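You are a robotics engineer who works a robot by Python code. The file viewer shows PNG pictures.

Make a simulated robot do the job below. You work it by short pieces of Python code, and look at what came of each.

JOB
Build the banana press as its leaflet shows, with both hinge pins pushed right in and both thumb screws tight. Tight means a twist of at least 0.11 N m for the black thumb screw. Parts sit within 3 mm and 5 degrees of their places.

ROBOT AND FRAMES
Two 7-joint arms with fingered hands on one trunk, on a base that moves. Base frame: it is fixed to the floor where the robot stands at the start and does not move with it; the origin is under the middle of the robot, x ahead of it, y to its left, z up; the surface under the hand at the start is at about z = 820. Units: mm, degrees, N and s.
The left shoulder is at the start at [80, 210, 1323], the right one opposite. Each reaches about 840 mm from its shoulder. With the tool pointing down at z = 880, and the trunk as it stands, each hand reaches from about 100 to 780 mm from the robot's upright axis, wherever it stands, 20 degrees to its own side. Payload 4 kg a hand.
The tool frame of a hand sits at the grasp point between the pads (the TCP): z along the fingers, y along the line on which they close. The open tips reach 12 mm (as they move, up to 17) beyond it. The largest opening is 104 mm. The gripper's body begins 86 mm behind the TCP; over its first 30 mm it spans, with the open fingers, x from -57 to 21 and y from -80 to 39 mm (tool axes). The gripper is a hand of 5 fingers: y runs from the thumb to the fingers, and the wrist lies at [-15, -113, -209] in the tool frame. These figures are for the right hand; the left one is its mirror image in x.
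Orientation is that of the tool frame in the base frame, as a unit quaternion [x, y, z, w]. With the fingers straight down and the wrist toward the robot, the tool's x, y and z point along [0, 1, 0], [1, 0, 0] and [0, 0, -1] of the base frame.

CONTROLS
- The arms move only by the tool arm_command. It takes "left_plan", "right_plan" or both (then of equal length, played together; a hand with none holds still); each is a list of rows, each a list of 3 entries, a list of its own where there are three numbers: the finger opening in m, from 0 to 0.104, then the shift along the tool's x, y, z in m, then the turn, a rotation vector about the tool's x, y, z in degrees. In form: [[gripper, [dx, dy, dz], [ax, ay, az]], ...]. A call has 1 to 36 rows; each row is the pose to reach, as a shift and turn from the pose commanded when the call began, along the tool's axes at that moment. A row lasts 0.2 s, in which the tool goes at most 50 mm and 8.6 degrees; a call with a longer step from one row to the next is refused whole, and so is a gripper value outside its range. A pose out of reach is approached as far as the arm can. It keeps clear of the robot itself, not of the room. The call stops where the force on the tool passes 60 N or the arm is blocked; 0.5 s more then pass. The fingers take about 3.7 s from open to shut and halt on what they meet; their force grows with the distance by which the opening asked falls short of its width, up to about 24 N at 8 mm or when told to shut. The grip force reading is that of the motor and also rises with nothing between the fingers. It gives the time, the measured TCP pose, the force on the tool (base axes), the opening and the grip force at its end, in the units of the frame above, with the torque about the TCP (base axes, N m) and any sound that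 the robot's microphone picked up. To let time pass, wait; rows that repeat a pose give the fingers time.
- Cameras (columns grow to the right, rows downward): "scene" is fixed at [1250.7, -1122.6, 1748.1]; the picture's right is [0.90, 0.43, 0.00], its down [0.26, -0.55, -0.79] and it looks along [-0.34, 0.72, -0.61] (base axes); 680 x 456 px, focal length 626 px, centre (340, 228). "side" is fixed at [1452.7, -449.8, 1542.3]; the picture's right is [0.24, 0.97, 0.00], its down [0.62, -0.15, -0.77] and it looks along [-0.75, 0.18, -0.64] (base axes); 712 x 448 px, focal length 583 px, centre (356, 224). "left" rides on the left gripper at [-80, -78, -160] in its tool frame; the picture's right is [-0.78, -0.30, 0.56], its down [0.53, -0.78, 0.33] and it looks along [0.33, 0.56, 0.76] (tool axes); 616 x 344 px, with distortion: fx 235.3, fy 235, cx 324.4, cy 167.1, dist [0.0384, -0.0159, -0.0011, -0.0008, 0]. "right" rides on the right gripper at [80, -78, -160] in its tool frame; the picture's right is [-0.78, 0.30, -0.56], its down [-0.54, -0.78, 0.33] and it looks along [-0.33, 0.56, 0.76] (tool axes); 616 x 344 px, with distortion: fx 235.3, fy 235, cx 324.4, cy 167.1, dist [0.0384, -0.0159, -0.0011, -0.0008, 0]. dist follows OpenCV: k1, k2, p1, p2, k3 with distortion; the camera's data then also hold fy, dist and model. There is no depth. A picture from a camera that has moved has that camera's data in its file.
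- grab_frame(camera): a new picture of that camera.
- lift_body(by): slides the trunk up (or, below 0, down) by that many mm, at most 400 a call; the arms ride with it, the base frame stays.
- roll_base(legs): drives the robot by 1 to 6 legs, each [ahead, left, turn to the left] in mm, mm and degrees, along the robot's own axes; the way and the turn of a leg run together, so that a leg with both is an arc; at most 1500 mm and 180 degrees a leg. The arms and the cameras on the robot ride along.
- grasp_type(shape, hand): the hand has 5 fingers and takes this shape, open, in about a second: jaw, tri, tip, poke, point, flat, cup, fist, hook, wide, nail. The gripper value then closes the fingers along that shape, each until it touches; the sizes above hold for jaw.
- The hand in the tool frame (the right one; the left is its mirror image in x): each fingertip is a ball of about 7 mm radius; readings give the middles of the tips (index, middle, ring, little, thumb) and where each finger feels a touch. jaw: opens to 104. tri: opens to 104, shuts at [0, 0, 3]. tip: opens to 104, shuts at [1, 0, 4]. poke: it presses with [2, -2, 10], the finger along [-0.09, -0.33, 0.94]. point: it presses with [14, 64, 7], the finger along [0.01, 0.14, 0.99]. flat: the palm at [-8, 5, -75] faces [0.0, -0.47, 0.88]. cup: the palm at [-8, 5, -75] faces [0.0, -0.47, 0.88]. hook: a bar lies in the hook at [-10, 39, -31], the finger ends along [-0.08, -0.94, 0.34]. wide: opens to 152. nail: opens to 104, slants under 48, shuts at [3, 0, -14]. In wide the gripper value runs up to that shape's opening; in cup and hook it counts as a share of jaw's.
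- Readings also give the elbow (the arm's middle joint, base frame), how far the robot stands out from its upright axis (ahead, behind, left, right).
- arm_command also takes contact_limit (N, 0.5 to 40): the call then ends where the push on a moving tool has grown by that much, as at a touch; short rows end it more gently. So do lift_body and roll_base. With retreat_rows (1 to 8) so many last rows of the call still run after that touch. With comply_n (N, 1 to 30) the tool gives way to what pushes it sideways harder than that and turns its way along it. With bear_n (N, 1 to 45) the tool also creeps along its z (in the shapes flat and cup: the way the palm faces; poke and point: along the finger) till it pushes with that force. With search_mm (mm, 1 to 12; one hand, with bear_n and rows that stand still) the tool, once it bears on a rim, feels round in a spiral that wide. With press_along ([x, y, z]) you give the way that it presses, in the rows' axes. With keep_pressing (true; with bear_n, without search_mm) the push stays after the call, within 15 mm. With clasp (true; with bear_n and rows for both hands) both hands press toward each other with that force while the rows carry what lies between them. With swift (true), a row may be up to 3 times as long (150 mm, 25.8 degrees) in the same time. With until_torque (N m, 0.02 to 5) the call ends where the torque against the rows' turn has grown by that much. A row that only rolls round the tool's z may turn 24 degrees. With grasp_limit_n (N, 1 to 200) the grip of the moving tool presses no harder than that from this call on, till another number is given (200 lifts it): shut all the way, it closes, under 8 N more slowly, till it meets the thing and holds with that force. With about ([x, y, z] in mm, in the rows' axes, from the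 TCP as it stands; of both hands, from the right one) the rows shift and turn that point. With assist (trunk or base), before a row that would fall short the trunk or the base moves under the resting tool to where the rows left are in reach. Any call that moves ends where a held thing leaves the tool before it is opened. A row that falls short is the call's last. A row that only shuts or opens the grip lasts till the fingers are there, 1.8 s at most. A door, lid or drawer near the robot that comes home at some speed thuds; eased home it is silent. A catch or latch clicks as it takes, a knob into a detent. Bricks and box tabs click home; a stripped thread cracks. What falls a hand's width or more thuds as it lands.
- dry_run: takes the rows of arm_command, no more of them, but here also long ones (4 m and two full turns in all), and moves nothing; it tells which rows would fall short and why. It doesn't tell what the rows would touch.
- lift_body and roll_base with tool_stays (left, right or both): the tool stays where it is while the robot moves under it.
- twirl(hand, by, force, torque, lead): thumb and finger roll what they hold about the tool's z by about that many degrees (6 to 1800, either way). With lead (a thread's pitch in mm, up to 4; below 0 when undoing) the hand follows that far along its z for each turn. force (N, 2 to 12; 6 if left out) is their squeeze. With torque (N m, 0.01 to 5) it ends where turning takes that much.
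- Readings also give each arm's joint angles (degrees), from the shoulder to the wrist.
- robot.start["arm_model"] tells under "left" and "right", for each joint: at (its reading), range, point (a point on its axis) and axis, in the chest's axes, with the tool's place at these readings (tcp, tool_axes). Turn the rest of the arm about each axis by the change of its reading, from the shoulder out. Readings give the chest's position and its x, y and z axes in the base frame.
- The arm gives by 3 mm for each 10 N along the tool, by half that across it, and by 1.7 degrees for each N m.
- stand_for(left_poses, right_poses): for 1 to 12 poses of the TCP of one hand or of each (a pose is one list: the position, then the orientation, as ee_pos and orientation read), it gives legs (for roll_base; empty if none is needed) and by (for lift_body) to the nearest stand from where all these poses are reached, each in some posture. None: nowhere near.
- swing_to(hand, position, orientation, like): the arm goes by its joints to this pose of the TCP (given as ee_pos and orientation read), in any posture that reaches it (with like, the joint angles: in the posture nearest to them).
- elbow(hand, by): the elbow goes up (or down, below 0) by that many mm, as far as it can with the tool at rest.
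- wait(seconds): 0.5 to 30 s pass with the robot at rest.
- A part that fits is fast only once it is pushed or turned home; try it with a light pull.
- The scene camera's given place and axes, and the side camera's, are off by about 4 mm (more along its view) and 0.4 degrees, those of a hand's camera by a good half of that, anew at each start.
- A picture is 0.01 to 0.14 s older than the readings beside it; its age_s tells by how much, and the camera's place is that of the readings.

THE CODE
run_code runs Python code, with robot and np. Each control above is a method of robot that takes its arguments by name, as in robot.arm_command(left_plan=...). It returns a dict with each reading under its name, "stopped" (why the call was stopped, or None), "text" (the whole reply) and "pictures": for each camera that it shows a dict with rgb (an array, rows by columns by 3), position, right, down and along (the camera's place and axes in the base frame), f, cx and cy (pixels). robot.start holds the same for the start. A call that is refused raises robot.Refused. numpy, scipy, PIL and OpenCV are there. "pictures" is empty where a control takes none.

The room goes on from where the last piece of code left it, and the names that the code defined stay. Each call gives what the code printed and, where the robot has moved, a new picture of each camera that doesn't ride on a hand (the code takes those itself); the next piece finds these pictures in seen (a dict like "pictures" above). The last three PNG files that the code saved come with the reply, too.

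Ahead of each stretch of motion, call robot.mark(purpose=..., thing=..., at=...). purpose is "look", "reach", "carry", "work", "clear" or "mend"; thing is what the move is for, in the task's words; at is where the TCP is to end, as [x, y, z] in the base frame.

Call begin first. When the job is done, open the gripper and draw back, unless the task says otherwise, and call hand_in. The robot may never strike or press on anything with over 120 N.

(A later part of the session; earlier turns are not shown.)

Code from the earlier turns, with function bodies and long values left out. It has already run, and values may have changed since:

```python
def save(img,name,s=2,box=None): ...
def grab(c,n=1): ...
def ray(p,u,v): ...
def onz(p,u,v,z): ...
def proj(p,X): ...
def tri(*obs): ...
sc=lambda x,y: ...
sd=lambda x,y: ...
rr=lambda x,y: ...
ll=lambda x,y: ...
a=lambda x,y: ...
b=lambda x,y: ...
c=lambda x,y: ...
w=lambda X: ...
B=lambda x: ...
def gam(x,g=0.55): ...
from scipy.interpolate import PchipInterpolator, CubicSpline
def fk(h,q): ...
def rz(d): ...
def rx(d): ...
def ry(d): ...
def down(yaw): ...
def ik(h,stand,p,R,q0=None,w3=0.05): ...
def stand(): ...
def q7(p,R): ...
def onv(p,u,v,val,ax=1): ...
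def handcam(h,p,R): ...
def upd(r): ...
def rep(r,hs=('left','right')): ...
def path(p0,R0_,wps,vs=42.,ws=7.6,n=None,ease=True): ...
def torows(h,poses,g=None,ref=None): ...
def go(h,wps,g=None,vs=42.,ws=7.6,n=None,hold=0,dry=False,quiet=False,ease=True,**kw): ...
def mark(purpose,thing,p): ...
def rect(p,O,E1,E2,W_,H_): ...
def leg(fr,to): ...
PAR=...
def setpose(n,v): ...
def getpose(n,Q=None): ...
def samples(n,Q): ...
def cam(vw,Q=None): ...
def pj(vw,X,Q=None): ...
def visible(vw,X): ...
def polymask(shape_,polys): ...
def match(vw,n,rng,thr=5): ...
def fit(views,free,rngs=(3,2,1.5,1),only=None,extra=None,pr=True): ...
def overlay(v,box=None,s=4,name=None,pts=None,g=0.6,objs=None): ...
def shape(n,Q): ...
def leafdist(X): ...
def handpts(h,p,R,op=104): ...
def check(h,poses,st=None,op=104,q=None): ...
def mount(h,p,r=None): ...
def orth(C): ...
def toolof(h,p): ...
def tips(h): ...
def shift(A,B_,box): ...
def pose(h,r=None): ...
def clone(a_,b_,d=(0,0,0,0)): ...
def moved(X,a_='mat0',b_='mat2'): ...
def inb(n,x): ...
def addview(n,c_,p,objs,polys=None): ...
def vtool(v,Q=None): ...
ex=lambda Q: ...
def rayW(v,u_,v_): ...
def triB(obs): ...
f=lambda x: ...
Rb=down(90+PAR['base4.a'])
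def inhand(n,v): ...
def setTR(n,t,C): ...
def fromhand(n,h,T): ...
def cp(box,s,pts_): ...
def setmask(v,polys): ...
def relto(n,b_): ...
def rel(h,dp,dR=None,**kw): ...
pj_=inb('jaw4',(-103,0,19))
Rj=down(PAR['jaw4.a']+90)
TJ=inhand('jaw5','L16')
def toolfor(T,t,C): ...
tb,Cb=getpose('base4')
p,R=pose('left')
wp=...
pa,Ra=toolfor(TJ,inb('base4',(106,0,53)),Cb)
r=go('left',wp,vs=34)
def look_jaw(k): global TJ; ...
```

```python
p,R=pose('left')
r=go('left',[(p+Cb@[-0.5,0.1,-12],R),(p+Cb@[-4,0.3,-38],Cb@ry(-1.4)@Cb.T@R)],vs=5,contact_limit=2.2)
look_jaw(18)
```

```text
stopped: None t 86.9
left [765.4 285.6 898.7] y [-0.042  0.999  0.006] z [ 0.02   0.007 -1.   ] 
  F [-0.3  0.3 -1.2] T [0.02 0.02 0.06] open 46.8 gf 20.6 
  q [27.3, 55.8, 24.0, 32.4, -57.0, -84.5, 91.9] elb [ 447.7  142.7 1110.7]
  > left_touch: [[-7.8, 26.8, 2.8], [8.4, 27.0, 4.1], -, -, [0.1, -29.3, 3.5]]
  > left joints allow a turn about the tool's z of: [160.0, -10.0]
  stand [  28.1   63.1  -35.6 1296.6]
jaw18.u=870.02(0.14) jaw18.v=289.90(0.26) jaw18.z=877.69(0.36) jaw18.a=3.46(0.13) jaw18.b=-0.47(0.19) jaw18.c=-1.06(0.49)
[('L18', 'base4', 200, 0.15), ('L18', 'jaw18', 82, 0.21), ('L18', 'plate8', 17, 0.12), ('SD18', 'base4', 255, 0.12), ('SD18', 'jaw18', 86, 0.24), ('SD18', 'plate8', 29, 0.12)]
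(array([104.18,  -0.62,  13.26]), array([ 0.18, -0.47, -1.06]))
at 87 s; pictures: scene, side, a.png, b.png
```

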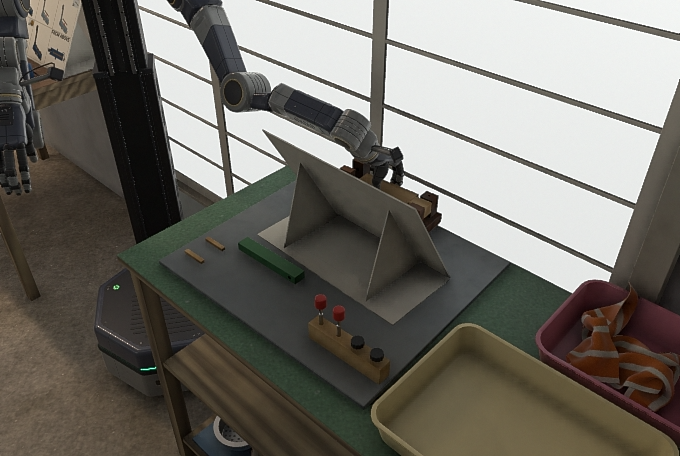

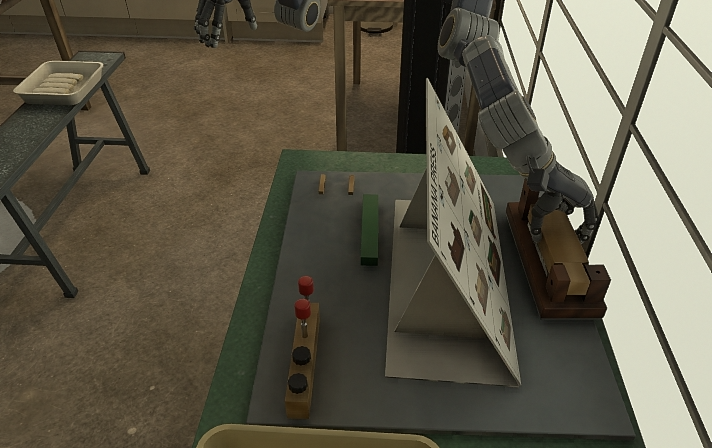

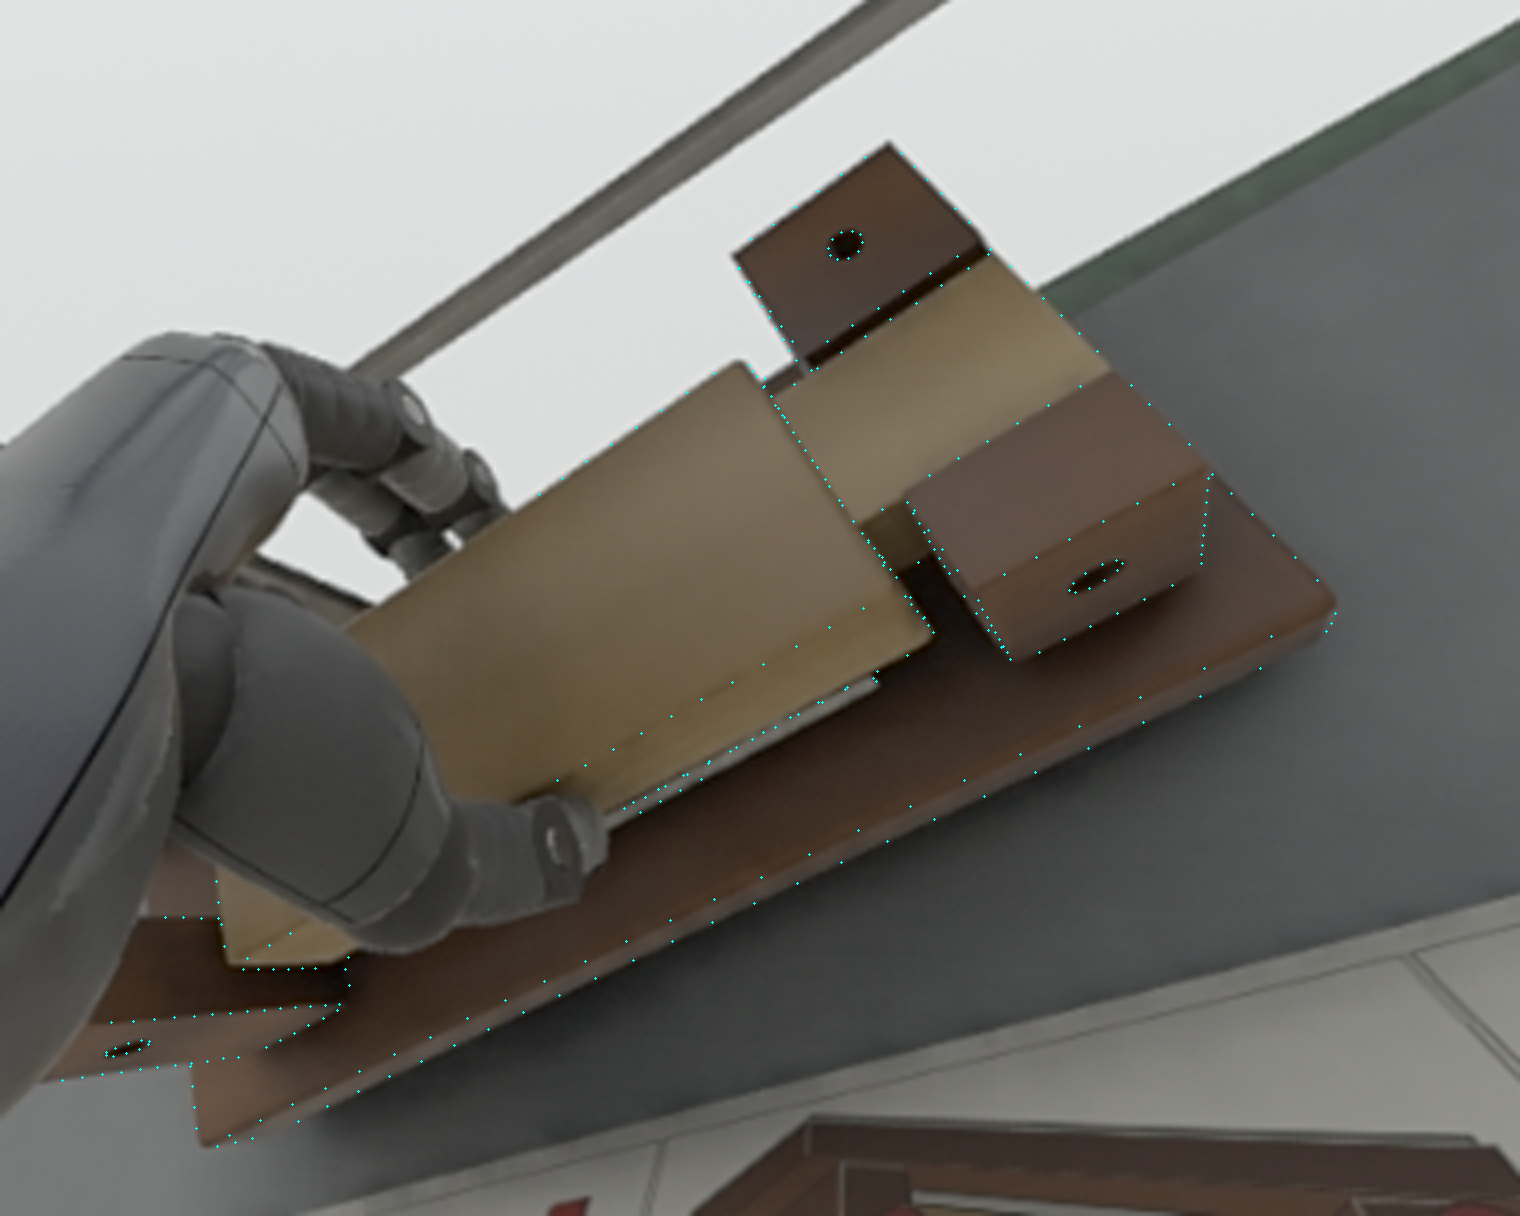

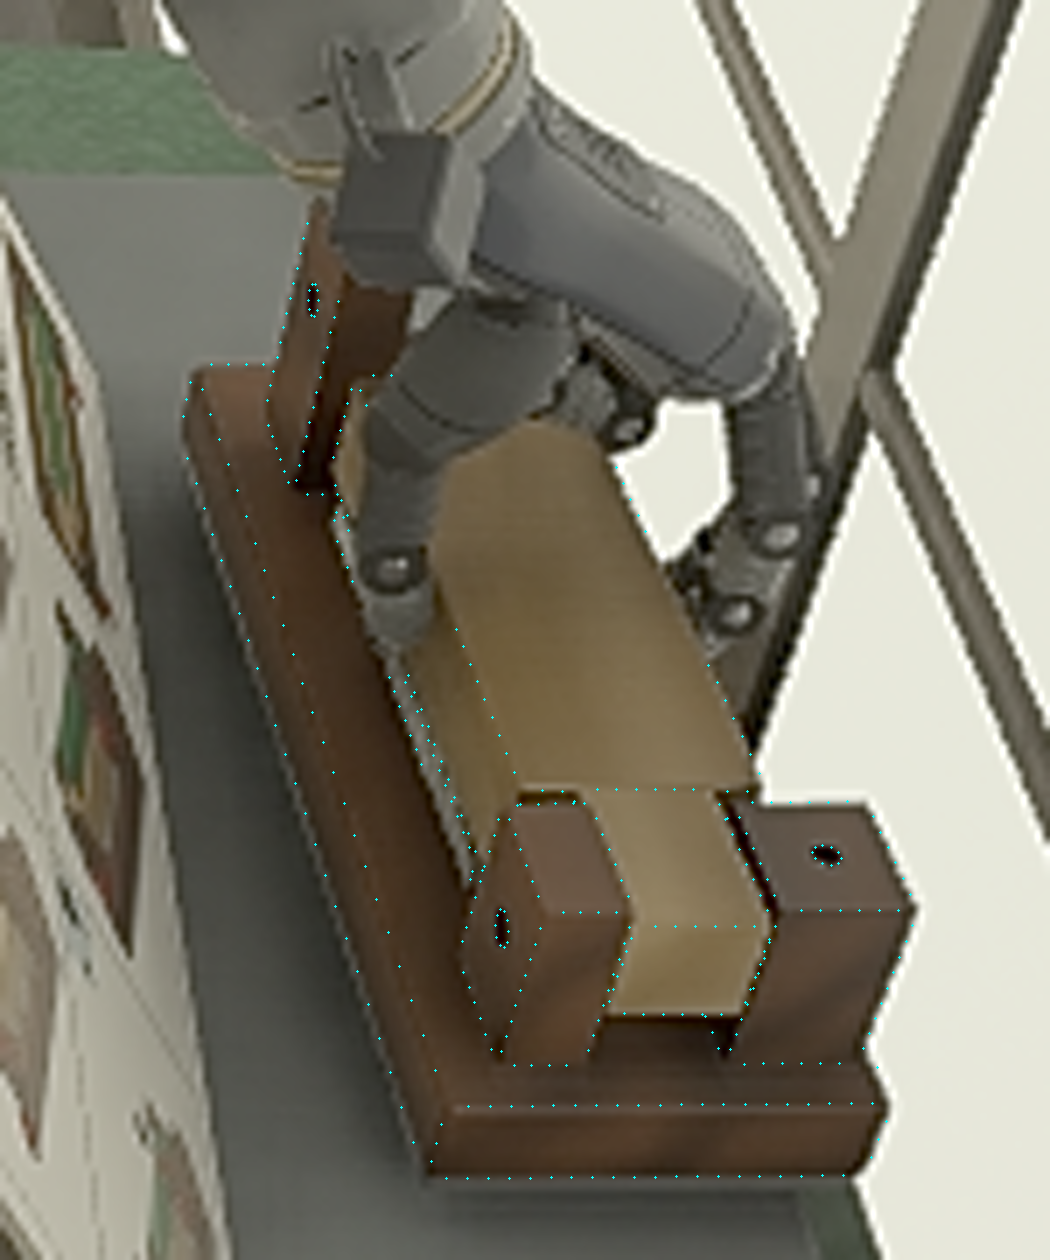

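```python
JV=['L15','L16','L17','L18']
fit(JV+['SD17','SD18','SC','R0','L0'],['jL','jS','jE','jW','jw','jH','jh','jb','jz','jaw0:uva','jaw4:uva','jaw5:uva','jaw17:uvzabc','jaw18:uvzabc']+[v+':uvzabc' for v in JV],rngs=(1.5,1,1))
def holeoff(n,b_,x,z,zz):
    t,R=getpose(b_);return (R.T@(inb(n,(0,0,PAR[zz]))-t)-[x,0,PAR[z]]).round(2)
e=holeoff('jaw18','base4',100,'zl','jz');print(e)
p,R=pose('left')
r=go('left',[(p+Cb@[-e[0],0.4,-3],R),(p+Cb@[-e[0],0.4,-5.5],R)],vs=2.5,contact_limit=3)
look_jaw(19);print(holeoff('jaw19','base4',100,'zl','jz'))
```

```text
jL=181.80(0.35) jS=28.87(0.21) jE=13.90(0.21) jW=27.71(0.09) jw=14.99(0.07) jH=30.82(0.24) jh=31.25(0.22) jb=4.02(0.31) jz=17.95(0.34) jaw0.u=561.87(0.15) jaw0.v=124.25(0.23) jaw0.a=-91.10(0.09) jaw4.u=548.06(0.19) jaw4.v=119.11(0.35) jaw4.a=-89.35(0.13) jaw5.u=548.12(0.37) jaw5.v=118.59(0.39) jaw5.a=-88.77(0.13) jaw17.u=872.36(0.25) jaw17.v=290.40(0.21) jaw17.z=912.81(0.36) jaw17.a=3.55(0.10) jaw17.b=1.40(0.21) jaw17.c=-0.38(0.44) jaw18.u=869.79(0.25) jaw18.v=289.87(0.26) jaw18.z=877.93(0.41) jaw18.a=3.46(0.13) jaw18.b=-0.57(0.21) jaw18.c=-0.94(0.51)
[('L15', 'base4', 249, 0.25), ('L15', 'jaw4', 120, 0.12), ('L15', 'mat4', 28, 0.13), ('L15', 'plate8', 64, 0.13), ('L16', 'base4', 280, 0.23), ('L16', 'jaw5', 116, 0.12), ('L16', 'plate8', 62, 0.14), ('L17', 'base4', 184, 0.13), ('L17', 'jaw17', 127, 0.23), ('L17', 'plate8', 16, 0.19), ('L18', 'base4', 201, 0.14), ('L18', 'jaw18', 84, 0.23), ('L18', 'plate8', 17, 0.12), ('SD17', 'base4', 283, 0.12), ('SD17', 'jaw17', 130, 0.14), ('SD17', 'plate8', 50, 0.12), ('SD18', 'base4', 255, 0.12), ('SD18', 'jaw18', 84, 0.24), ('SD18', 'plate8', 29, 0.12), ('SC', 'base0', 290, 0.12), ('SC', 'plate0', 129, 0.12), ('SC', 'jaw0', 99, 0.13), ('SC', 'green0', 107, 0.12), ('SC', 'rack0', 99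, 0.12), ('SC', 'mat0', 96, 0.12), ('R0', 'base0', 233, 0.12), ('R0', 'plate0', 70, 0.12), ('R0', 'jaw0', 172, 0.13), ('R0', 'green0', 60, 0.25), ('R0', 'rack0', 16, 0.25), ('R0', 'mat0', 53, 0.12), ('L0', 'base0', 138, 0.12), ('L0', 'plate0', 26, 0.12), ('L0', 'jaw0', 153, 0.13), ('L0', 'green0', 11, 0.37), ('L0', 'mat0', 58, 0.12)]
[ 3.77 -0.34  5.16]
stopped: None t 88.7
left [761.  284.6 894.9] y [-0.043  0.999  0.006] z [ 0.019  0.007 -1.   ] 
  F [1.  0.2 0. ] T [-0.05  0.    0.03] open 46.8 gf 20.3 
  q [26.9, 54.4, 24.1, 33.9, -56.8, -84.6, 91.6] elb [ 444.1  142.  1106.5]
  > left_touch: [[-9.2, 27.3, 3.9], [7.4, 26.7, 5.2], -, -, [-0.4, -28.5, 2.6]]
  > left joints allow a turn about the tool's z of: [170.0, -20.0]
  stand [  28.1   63.1  -35.6 1296.6]
jaw19.u=865.12(0.14) jaw19.v=290.16(0.26) jaw19.z=872.90(0.33) jaw19.a=3.10(0.10) jaw19.b=0.19(0.18) jaw19.c=-0.06(0.49)
[('L19', 'base4', 215, 0.14), ('L19', 'jaw19', 98, 0.22), ('L19', 'plate8', 17, 0.13), ('SD19', 'base4', 259, 0.12), ('SD19', 'jaw19', 80, 0.14), ('SD19', 'plate8', 25, 0.12)]
(array([99.31, -0.08,  8.46]), array([-0.18,  0.19, -0.06]))
[-0.64 -0.06  0.14]
at 89 s; pictures: scene, side, a.png, b.png
```

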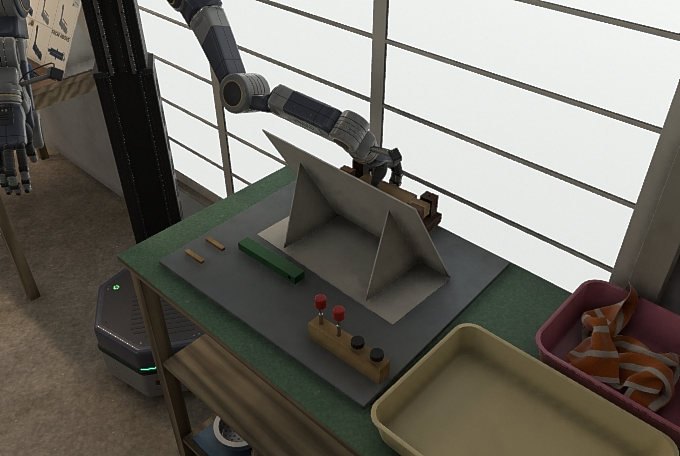

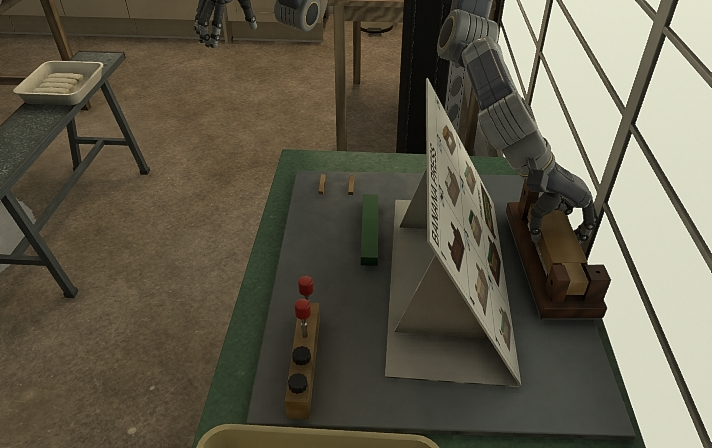

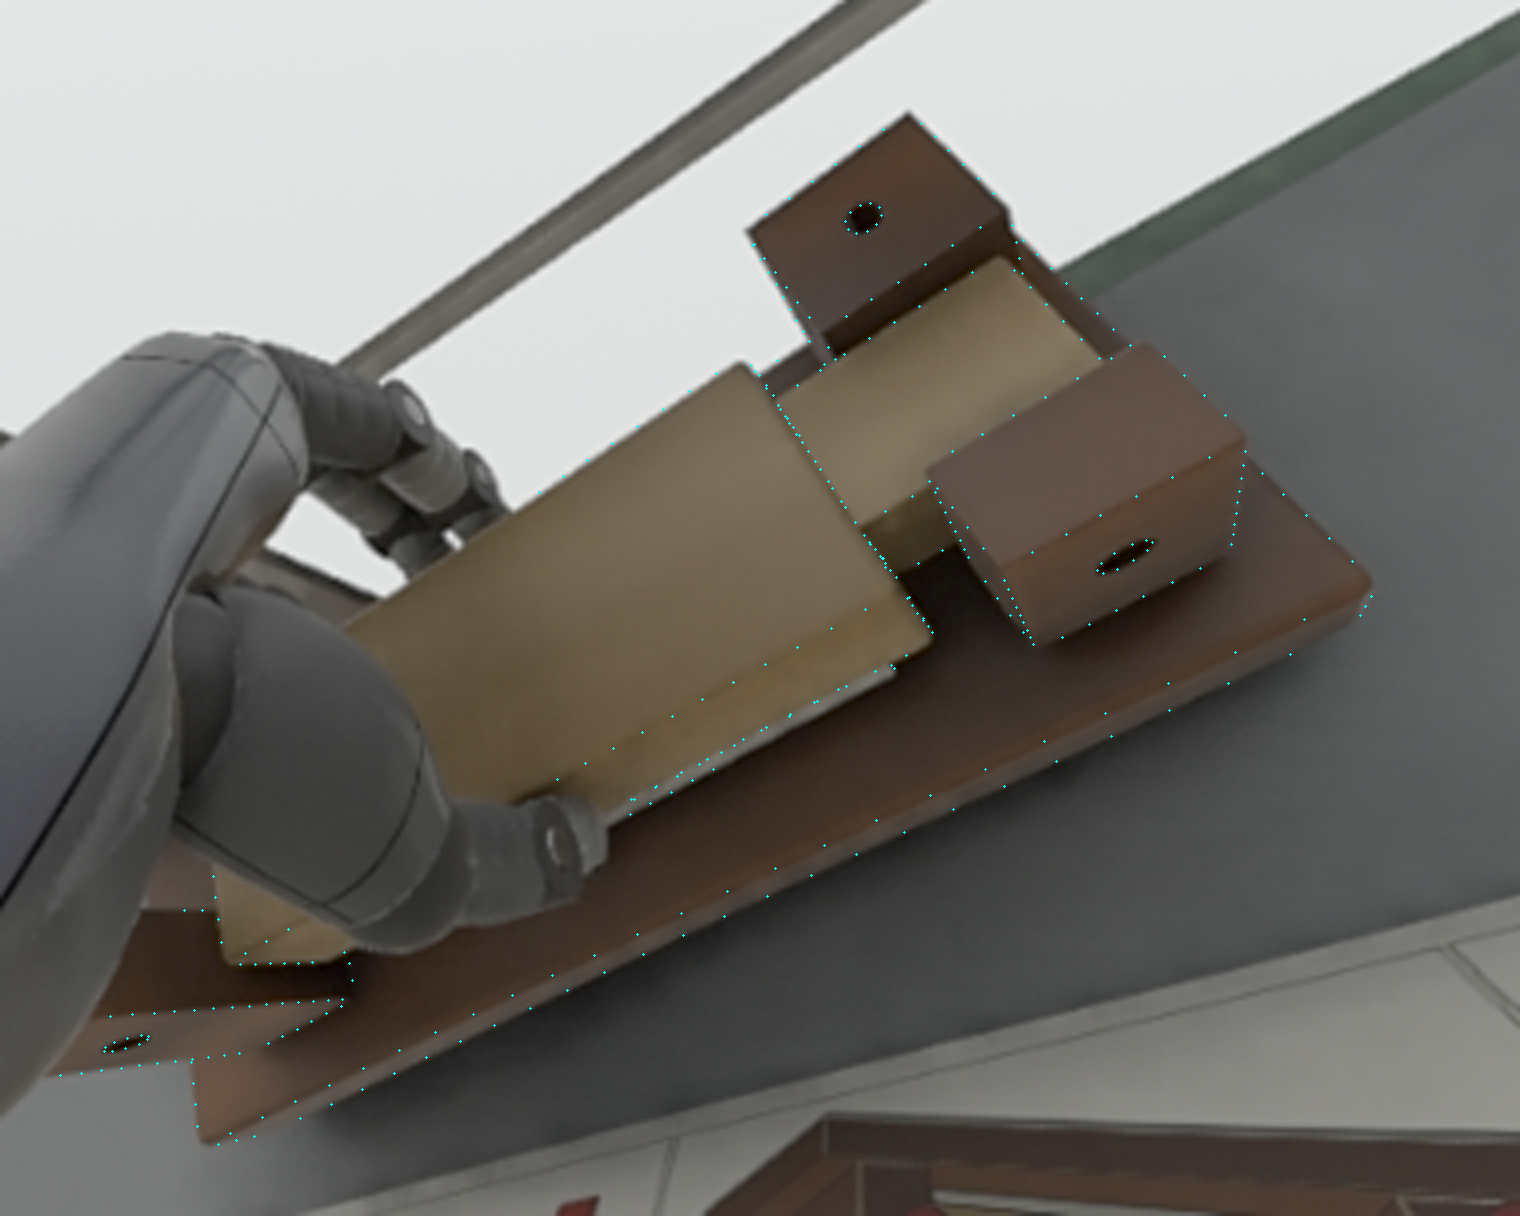

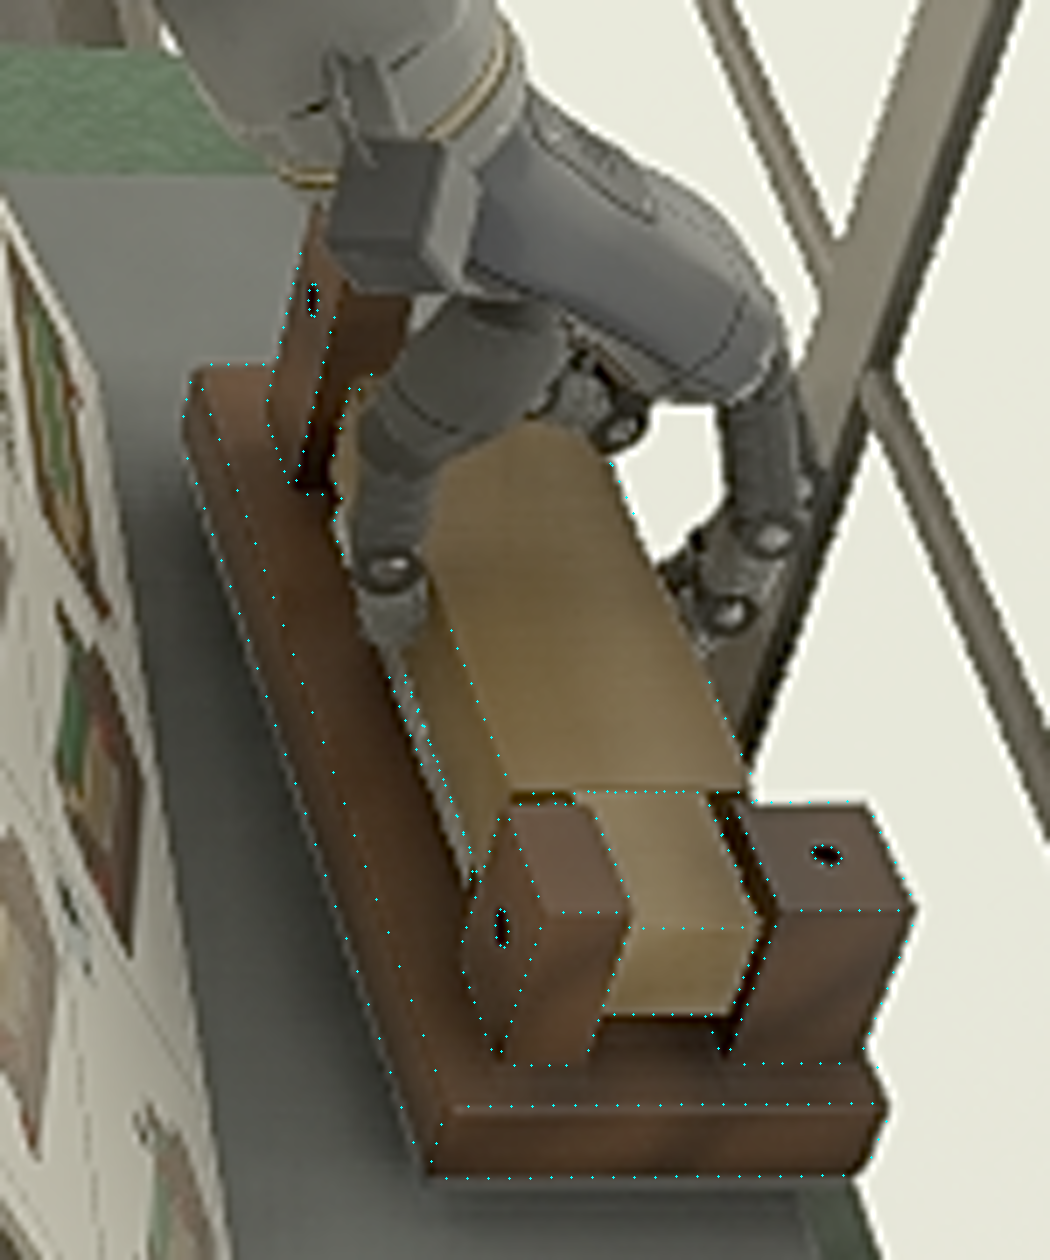

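```python
r=rel('left',Cb@[0.9,0,0])
look_jaw(20);print(holeoff('jaw20','base4',100,'zl','jz'))
```

```text
stopped: None t 89.3
left [761.3 284.9 894.2] y [-0.044  0.999  0.006] z [ 0.018  0.007 -1.   ] 
  F [-0.5  0.8  0.2] T [-0.02  0.02  0.1 ] open 46.8 gf 20.7 
  q [26.9, 54.7, 24.0, 33.5, -56.8, -84.6, 91.8] elb [ 443.3  141.4 1106.8]
  > left_touch: [[-8.3, 26.9, 3.9], [7.7, 26.2, 4.0], -, -, [-0.6, -28.1, 3.1]]
  > left joints allow a turn about the tool's z of: [160.0, -20.0]
  stand [  28.1   63.1  -35.6 1295.7]
jaw20.u=865.11(0.14) jaw20.v=290.10(0.25) jaw20.z=872.97(0.33) jaw20.a=3.15(0.10) jaw20.b=0.12(0.18) jaw20.c=-0.11(0.49)
[('L20', 'base4', 213, 0.13), ('L20', 'jaw20', 95, 0.13), ('L20', 'plate8', 16, 0.13), ('SD20', 'base4', 262, 0.12), ('SD20', 'jaw20', 77, 0.14), ('SD20', 'plate8', 25, 0.12)]
(array([99.29, -0.14,  8.53]), array([-0.13,  0.12, -0.11]))
[-0.67 -0.1   0.21]
at 89 s; pictures: scene, side, a.png, b.png
```

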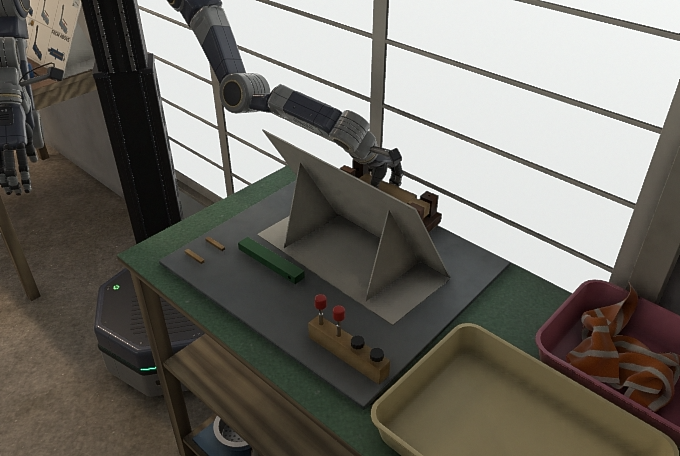

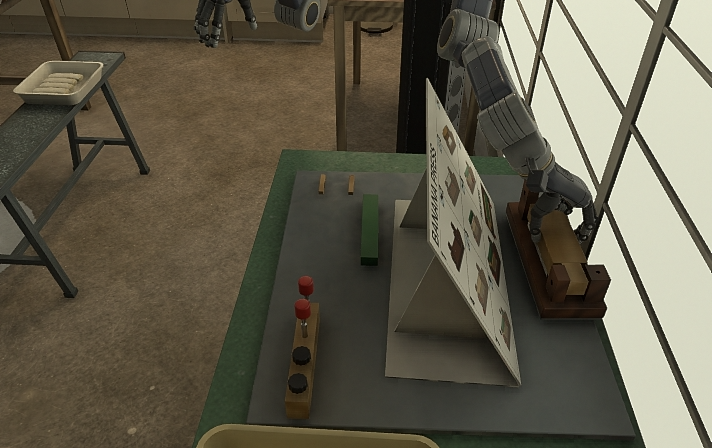

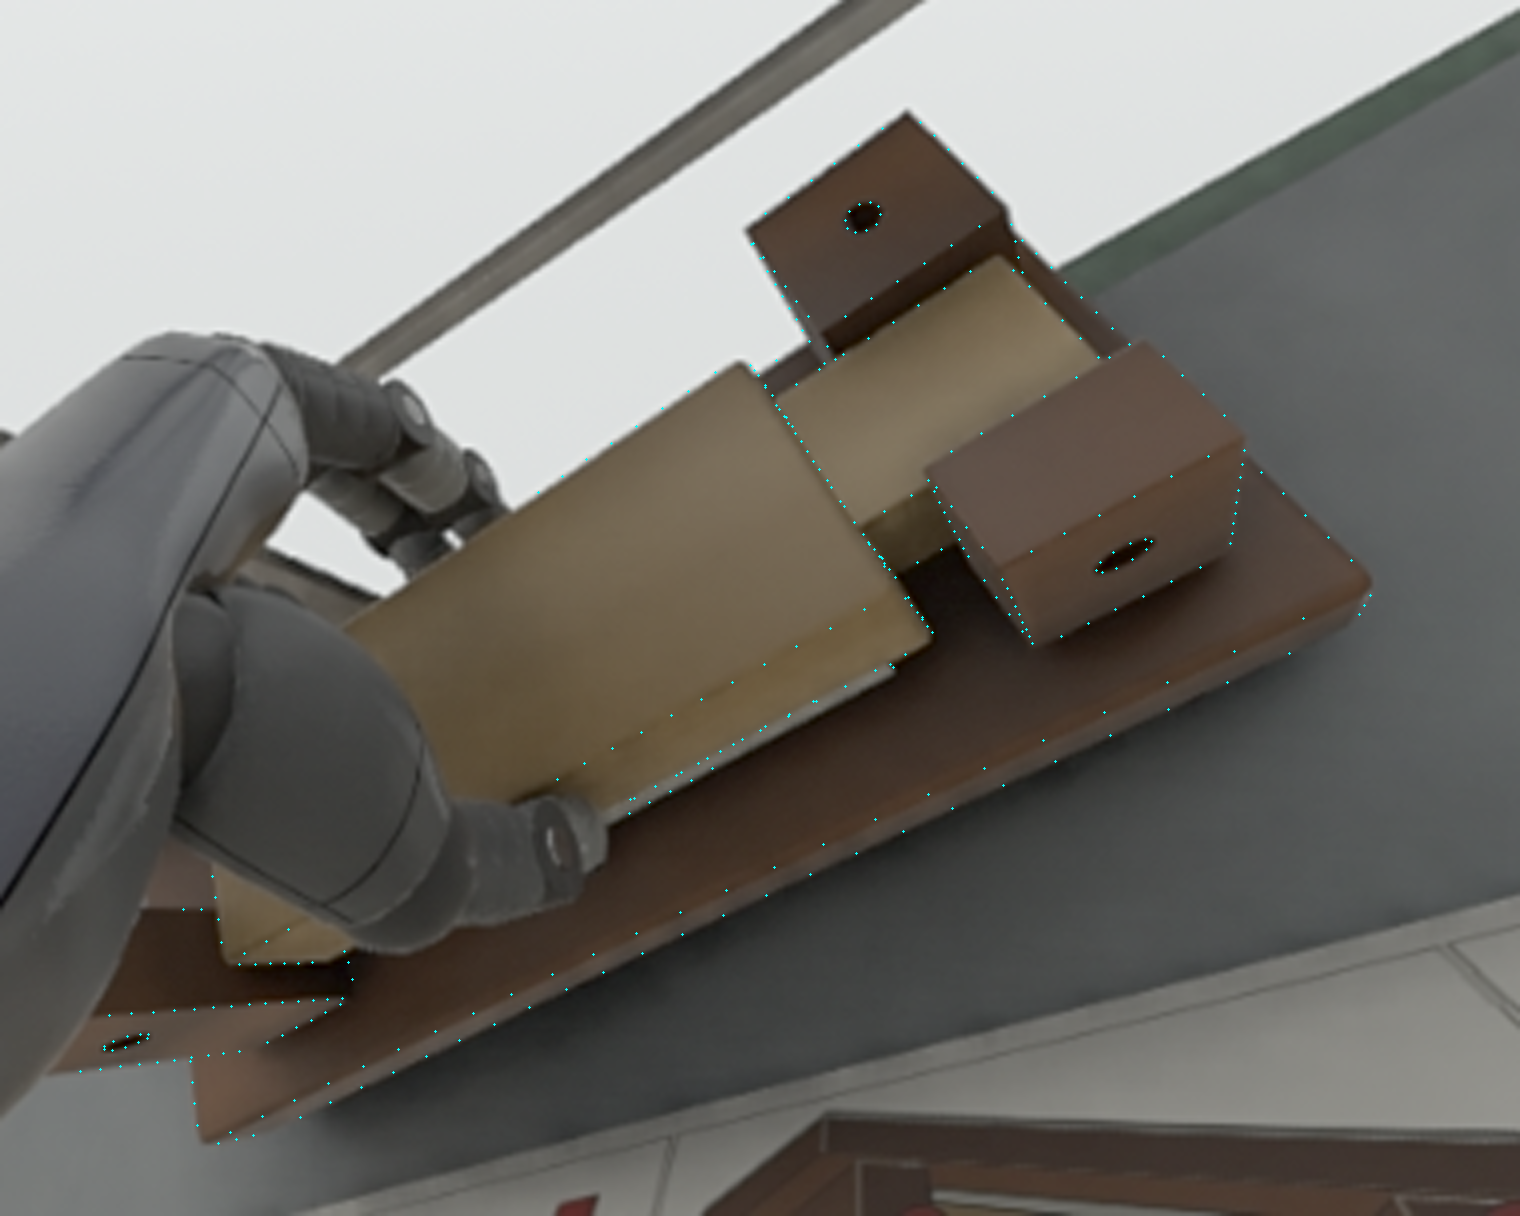

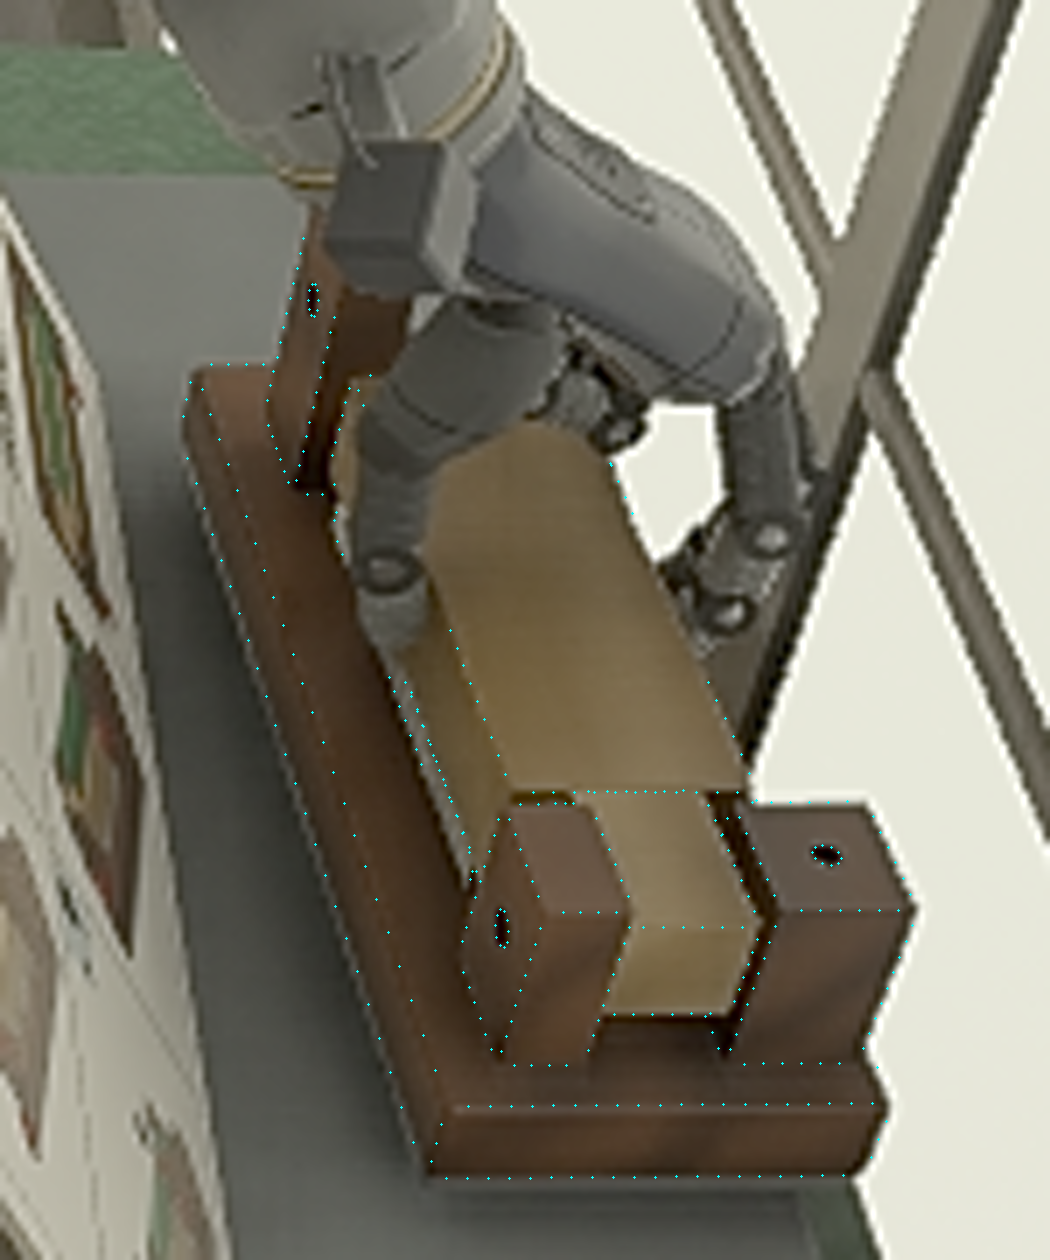

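```python
r=rel('left',Cb@[1.0,0,0.2])
look_jaw(21);print(holeoff('jaw21','base4',100,'zl','jz'))
```

```text
stopped: None t 89.9
left [762.3 284.8 894.1] y [-0.043  0.999  0.006] z [ 0.02   0.006 -1.   ] 
  F [-1.9  1.2  1.2] T [0.   0.05 0.07] open 46.8 gf 20.2 
  q [27.1, 55.0, 24.0, 32.8, -56.9, -84.4, 92.1] elb [ 446.3  140.1 1110.5]
  > left_touch: [[-8.6, 27.4, 4.1], [7.7, 27.9, 4.0], -, -, [-0.5, -28.3, 3.2]]
  > left joints allow a turn about the tool's z of: [160.0, -10.0]
  stand [  28.    63.1  -35.6 1295.7]
jaw21.u=866.28(0.13) jaw21.v=290.03(0.26) jaw21.z=873.19(0.35) jaw21.a=3.24(0.10) jaw21.b=0.08(0.18) jaw21.c=-0.16(0.49)
[('L21', 'base4', 217, 0.13), ('L21', 'jaw21', 96, 0.14), ('L21', 'plate8', 12, 0.19), ('SD21', 'base4', 257, 0.12), ('SD21', 'jaw21', 76, 0.13), ('SD21', 'plate8', 25, 0.12)]
(array([100.45,  -0.27,   8.75]), array([-0.04,  0.08, -0.16]))
[ 0.48 -0.22  0.43]
at 90 s; pictures: scene, side, a.png, b.png
```

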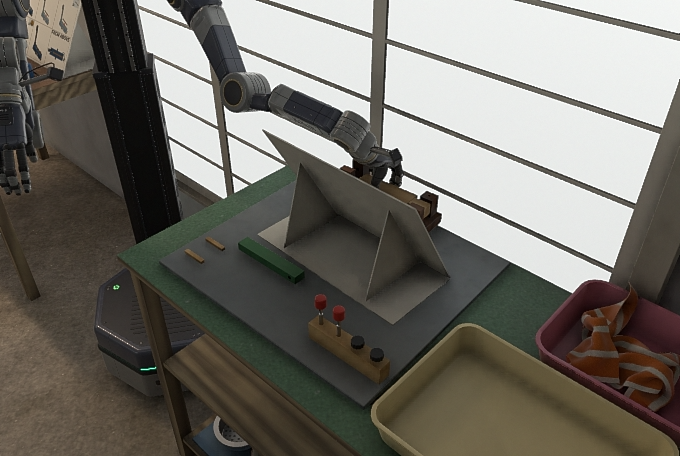

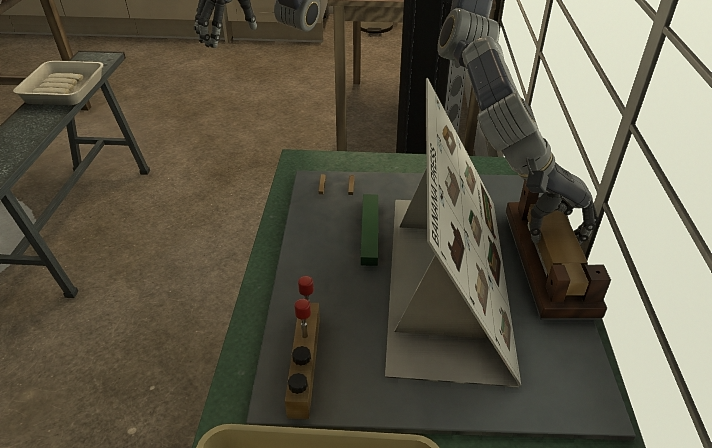

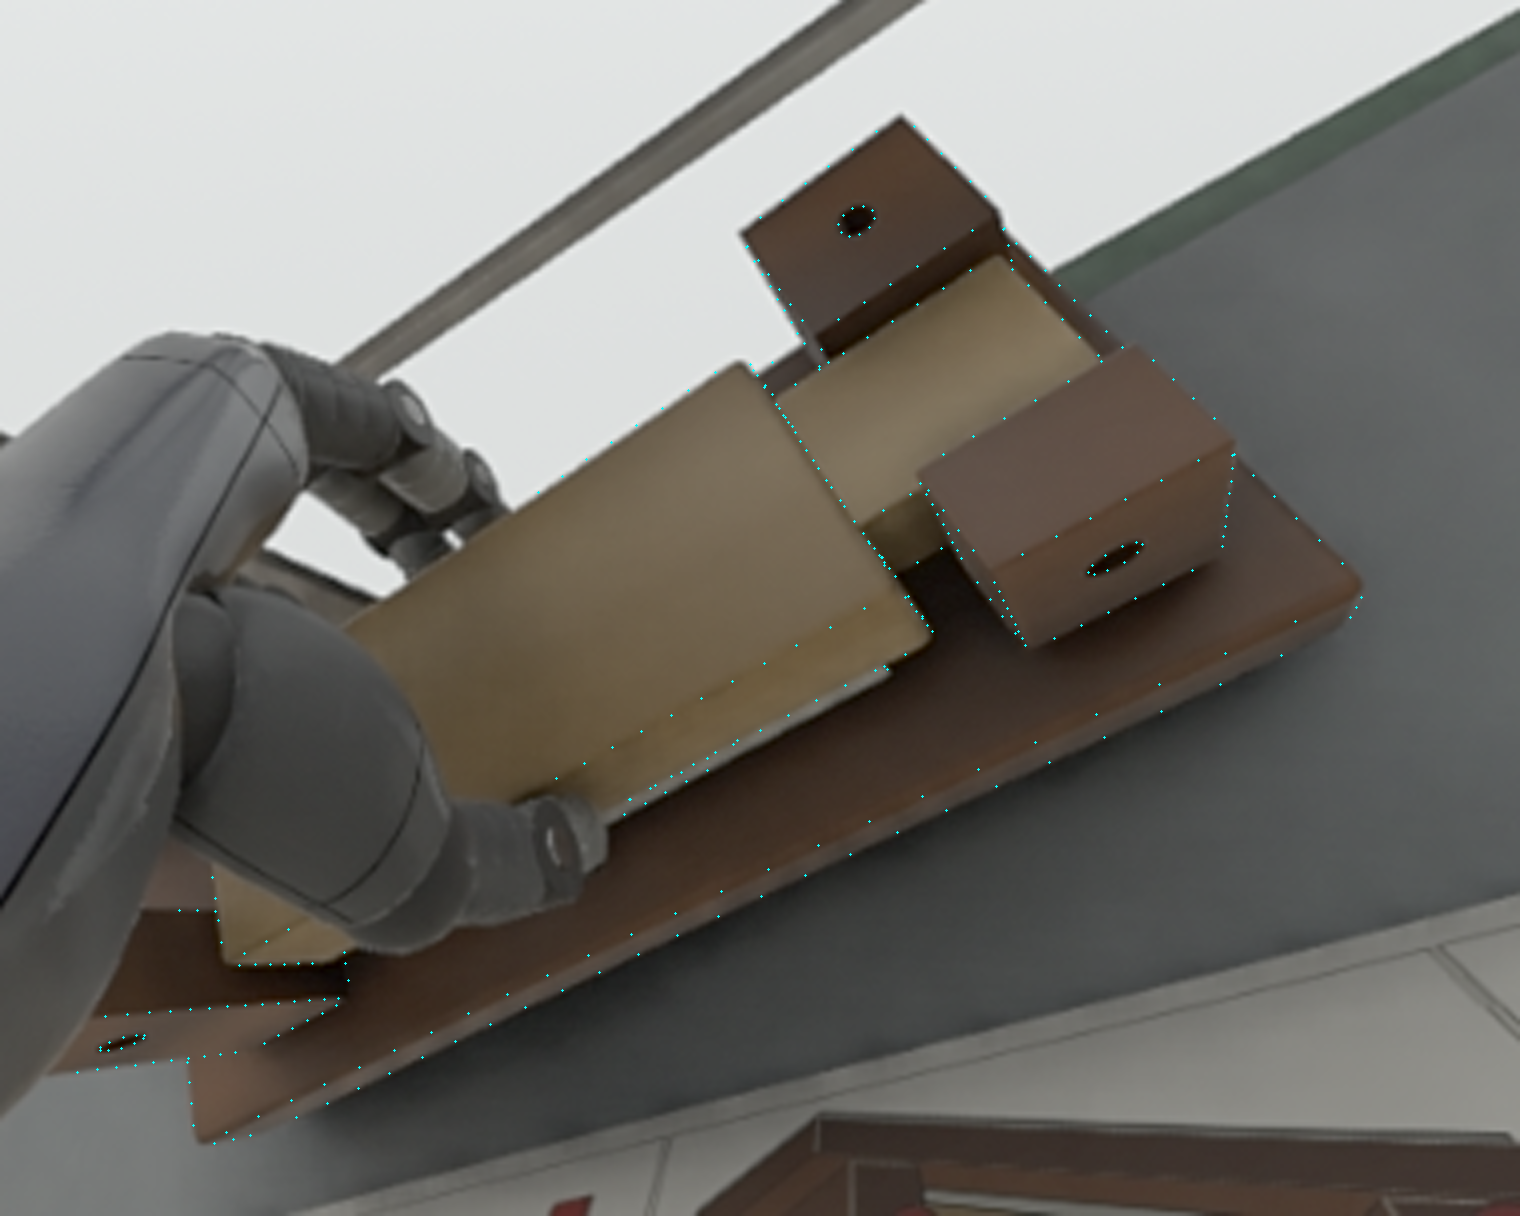

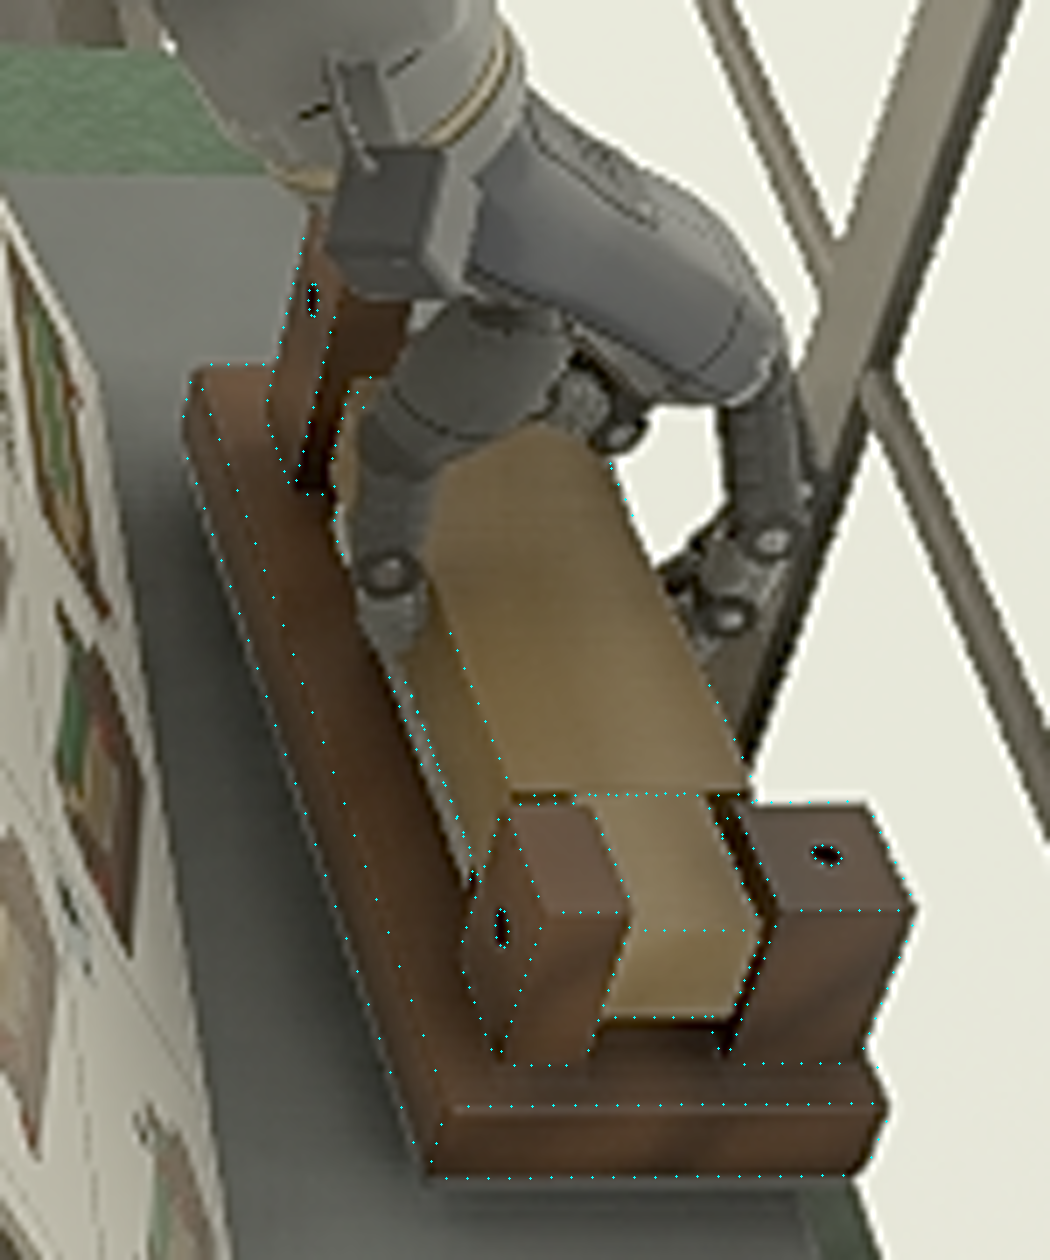

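```python
from scipy.optimize import minimize
def r2(d): return rz(d)[:2,:2]
def clip(poly,ax,val,sg):
    out=[]
    for i in range(len(poly)):
        A,B_=poly[i],poly[(i+1)%len(poly)];da,db=sg*(A[ax]-val),sg*(B_[ax]-val)
        if da>=0: out.append(A)
        if da*db<0: out.append(A+(B_-A)*da/(da-db))
    return np.array(out)
G1=np.array([-100,30.6]);K=np.array([601,212.]);K2=np.array([590,20.])
def simstep(c_,th,dg,tau,edge=490):
    R=r2(th);poly=np.array([[-134,-45],[125,-45],[125,45],[-134,45]])@R.T+c_
    poly=clip(clip(poly,0,edge,1),1,328,-1);com=c_+R@[-5,0]
    A=np.c_[np.ones(len(poly)),poly-com].T;act=np.ones(len(poly),bool)
    for _ in range(3):
        N=np.zeros(len(poly));N[act]=np.linalg.pinv(A[:,act])@[1,0,0]
        if N.min()>=0 or act.sum()<=3:break
        act[N.argmin()]=False
    N=np.clip(N,0,None)*8.;g=c_+R@G1;rr_=poly-g;pe=np.c_[-rr_[:,1],rr_[:,0]]
    om=np.linspace(-1,1,801)*np.linalg.norm(dg)/50
    cost=(np.linalg.norm(dg+om[:,None,None]*pe,axis=2)*N).sum(1)-tau*1000*om
    th2=th+np.degrees(om[cost.argmin()]);return g+dg-r2(th2)@G1,th2
def boxd(c_,th,X):
    x=(X-c_)@r2(th);dx=max(-138.5-x[0],x[0]-129);dy=abs(x[1])-49.3
    return np.hypot(max(dx,0),max(dy,0))+min(max(dx,dy),0)
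def sim(c_,th,W_,tau,pr=True):
    c_=np.array(c_,float);g=c_+r2(th)@G1;pts_=np.vstack([g,W_]);s=np.r_[0,np.cumsum(np.linalg.norm(np.diff(pts_,axis=0),axis=1))]
    gp=PchipInterpolator(s,pts_)(np.arange(0,s[-1],4));log=[]
    for d in np.diff(gp,axis=0):
        c_,th=simstep(c_,th,d,tau if th<90 else 0);cs=np.array([[-138,-49],[129,-49],[129,49],[-138,49]])@r2(th).T+c_
        log.append([*(c_+r2(th)@G1),*c_,th,min(boxd(c_,th,K),boxd(c_,th,K2)),cs[:,1].max()])
    log=np.array(log)
    if pr: print(log[::12].round())
    print('tau',tau,'min corner',log[:,5].min().round(),'maxv',log[:,6].max().round(),'min cu',log[:,2].min().round(),'max cv',log[:,3].max().round(),'end',log[-1,2:5].round());return log
c0=(766,284.5);W_=[(560,315),(470,300),(415,255),(400,190),(425,110),(470,45),(505,0)]
for tau in (0,.2,.45): lg_=sim(c0,3.3,W_,tau)
```

```text
[[660. 310. 762. 285.   3.  30. 342.]
 [612. 314. 715. 293.   5.  21. 353.]
 [565. 315. 668. 297.   7.  27. 362.]
 [516. 311. 620. 298.  10.  32. 368.]
 [470. 300. 574. 294.  14.  37. 373.]
 [428. 273. 532. 284.  23.  44. 380.]
 [407. 232. 504. 272.  39.  59. 392.]
 [400. 184. 477. 254.  60.  79. 391.]
 [413. 137. 470. 225.  74.  80. 362.]
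 [434.  94. 474. 191.  85.  76. 324.]
 [462.  55. 486. 157.  94.  45. 289.]
 [492.  17. 502. 121. 102.  17. 257.]]
tau 0 min corner 8.0 maxv 396.0 min cu 470.0 max cv 298.0 end [509. 106. 104.]
[[660. 310. 762. 286.   4.  30. 343.]
 [612. 314. 716. 298.   8.  20. 365.]
 [565. 315. 669. 306.  12.  28. 381.]
 [516. 311. 620. 310.  17.  39. 394.]
 [470. 300. 574. 309.  22.  51. 404.]
 [428. 273. 528. 302.  33.  66. 414.]
 [407. 232. 491. 295.  54.  89. 428.]
 [400. 184. 460. 269.  72. 102. 407.]
 [413. 137. 453. 234.  85. 101. 367.]
 [434.  94. 453. 197.  96.  85. 330.]
 [462.  55. 455. 159. 111.  48. 297.]
 [492.  17. 474. 120. 117.  10. 257.]]
tau 0.2 min corner 5.0 maxv 428.0 min cu 451.0 max cv 310.0 end [484. 104. 118.]
Traceback (most recent call last):
  File "code47", line 37, in <module>
    for tau in (0,.2,.45): lg_=sim(c0,3.3,W_,tau)
                               ~~~^^^^^^^^^^^^^^^
  File "code47", line 31, in sim
    c_,th=simstep(c_,th,d,tau if th<90 else 0);cs=np.array([[-138,-49],[129,-49],[129,49],[-138,49]])@r2(th).T+c_
          ~~~~~~~^^^^^^^^^^^^^^^^^^^^^^^^^^^^^
  File "code47", line 15, in simstep
    A=np.c_[np.ones(len(poly)),poly-com].T;act=np.ones(len(poly),bool)
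                               ~~~~^~~~
ValueError: operands could not be broadcast together with shapes (0,) (2,)
at 90 s; pictures: none, as the robot has not moved
```

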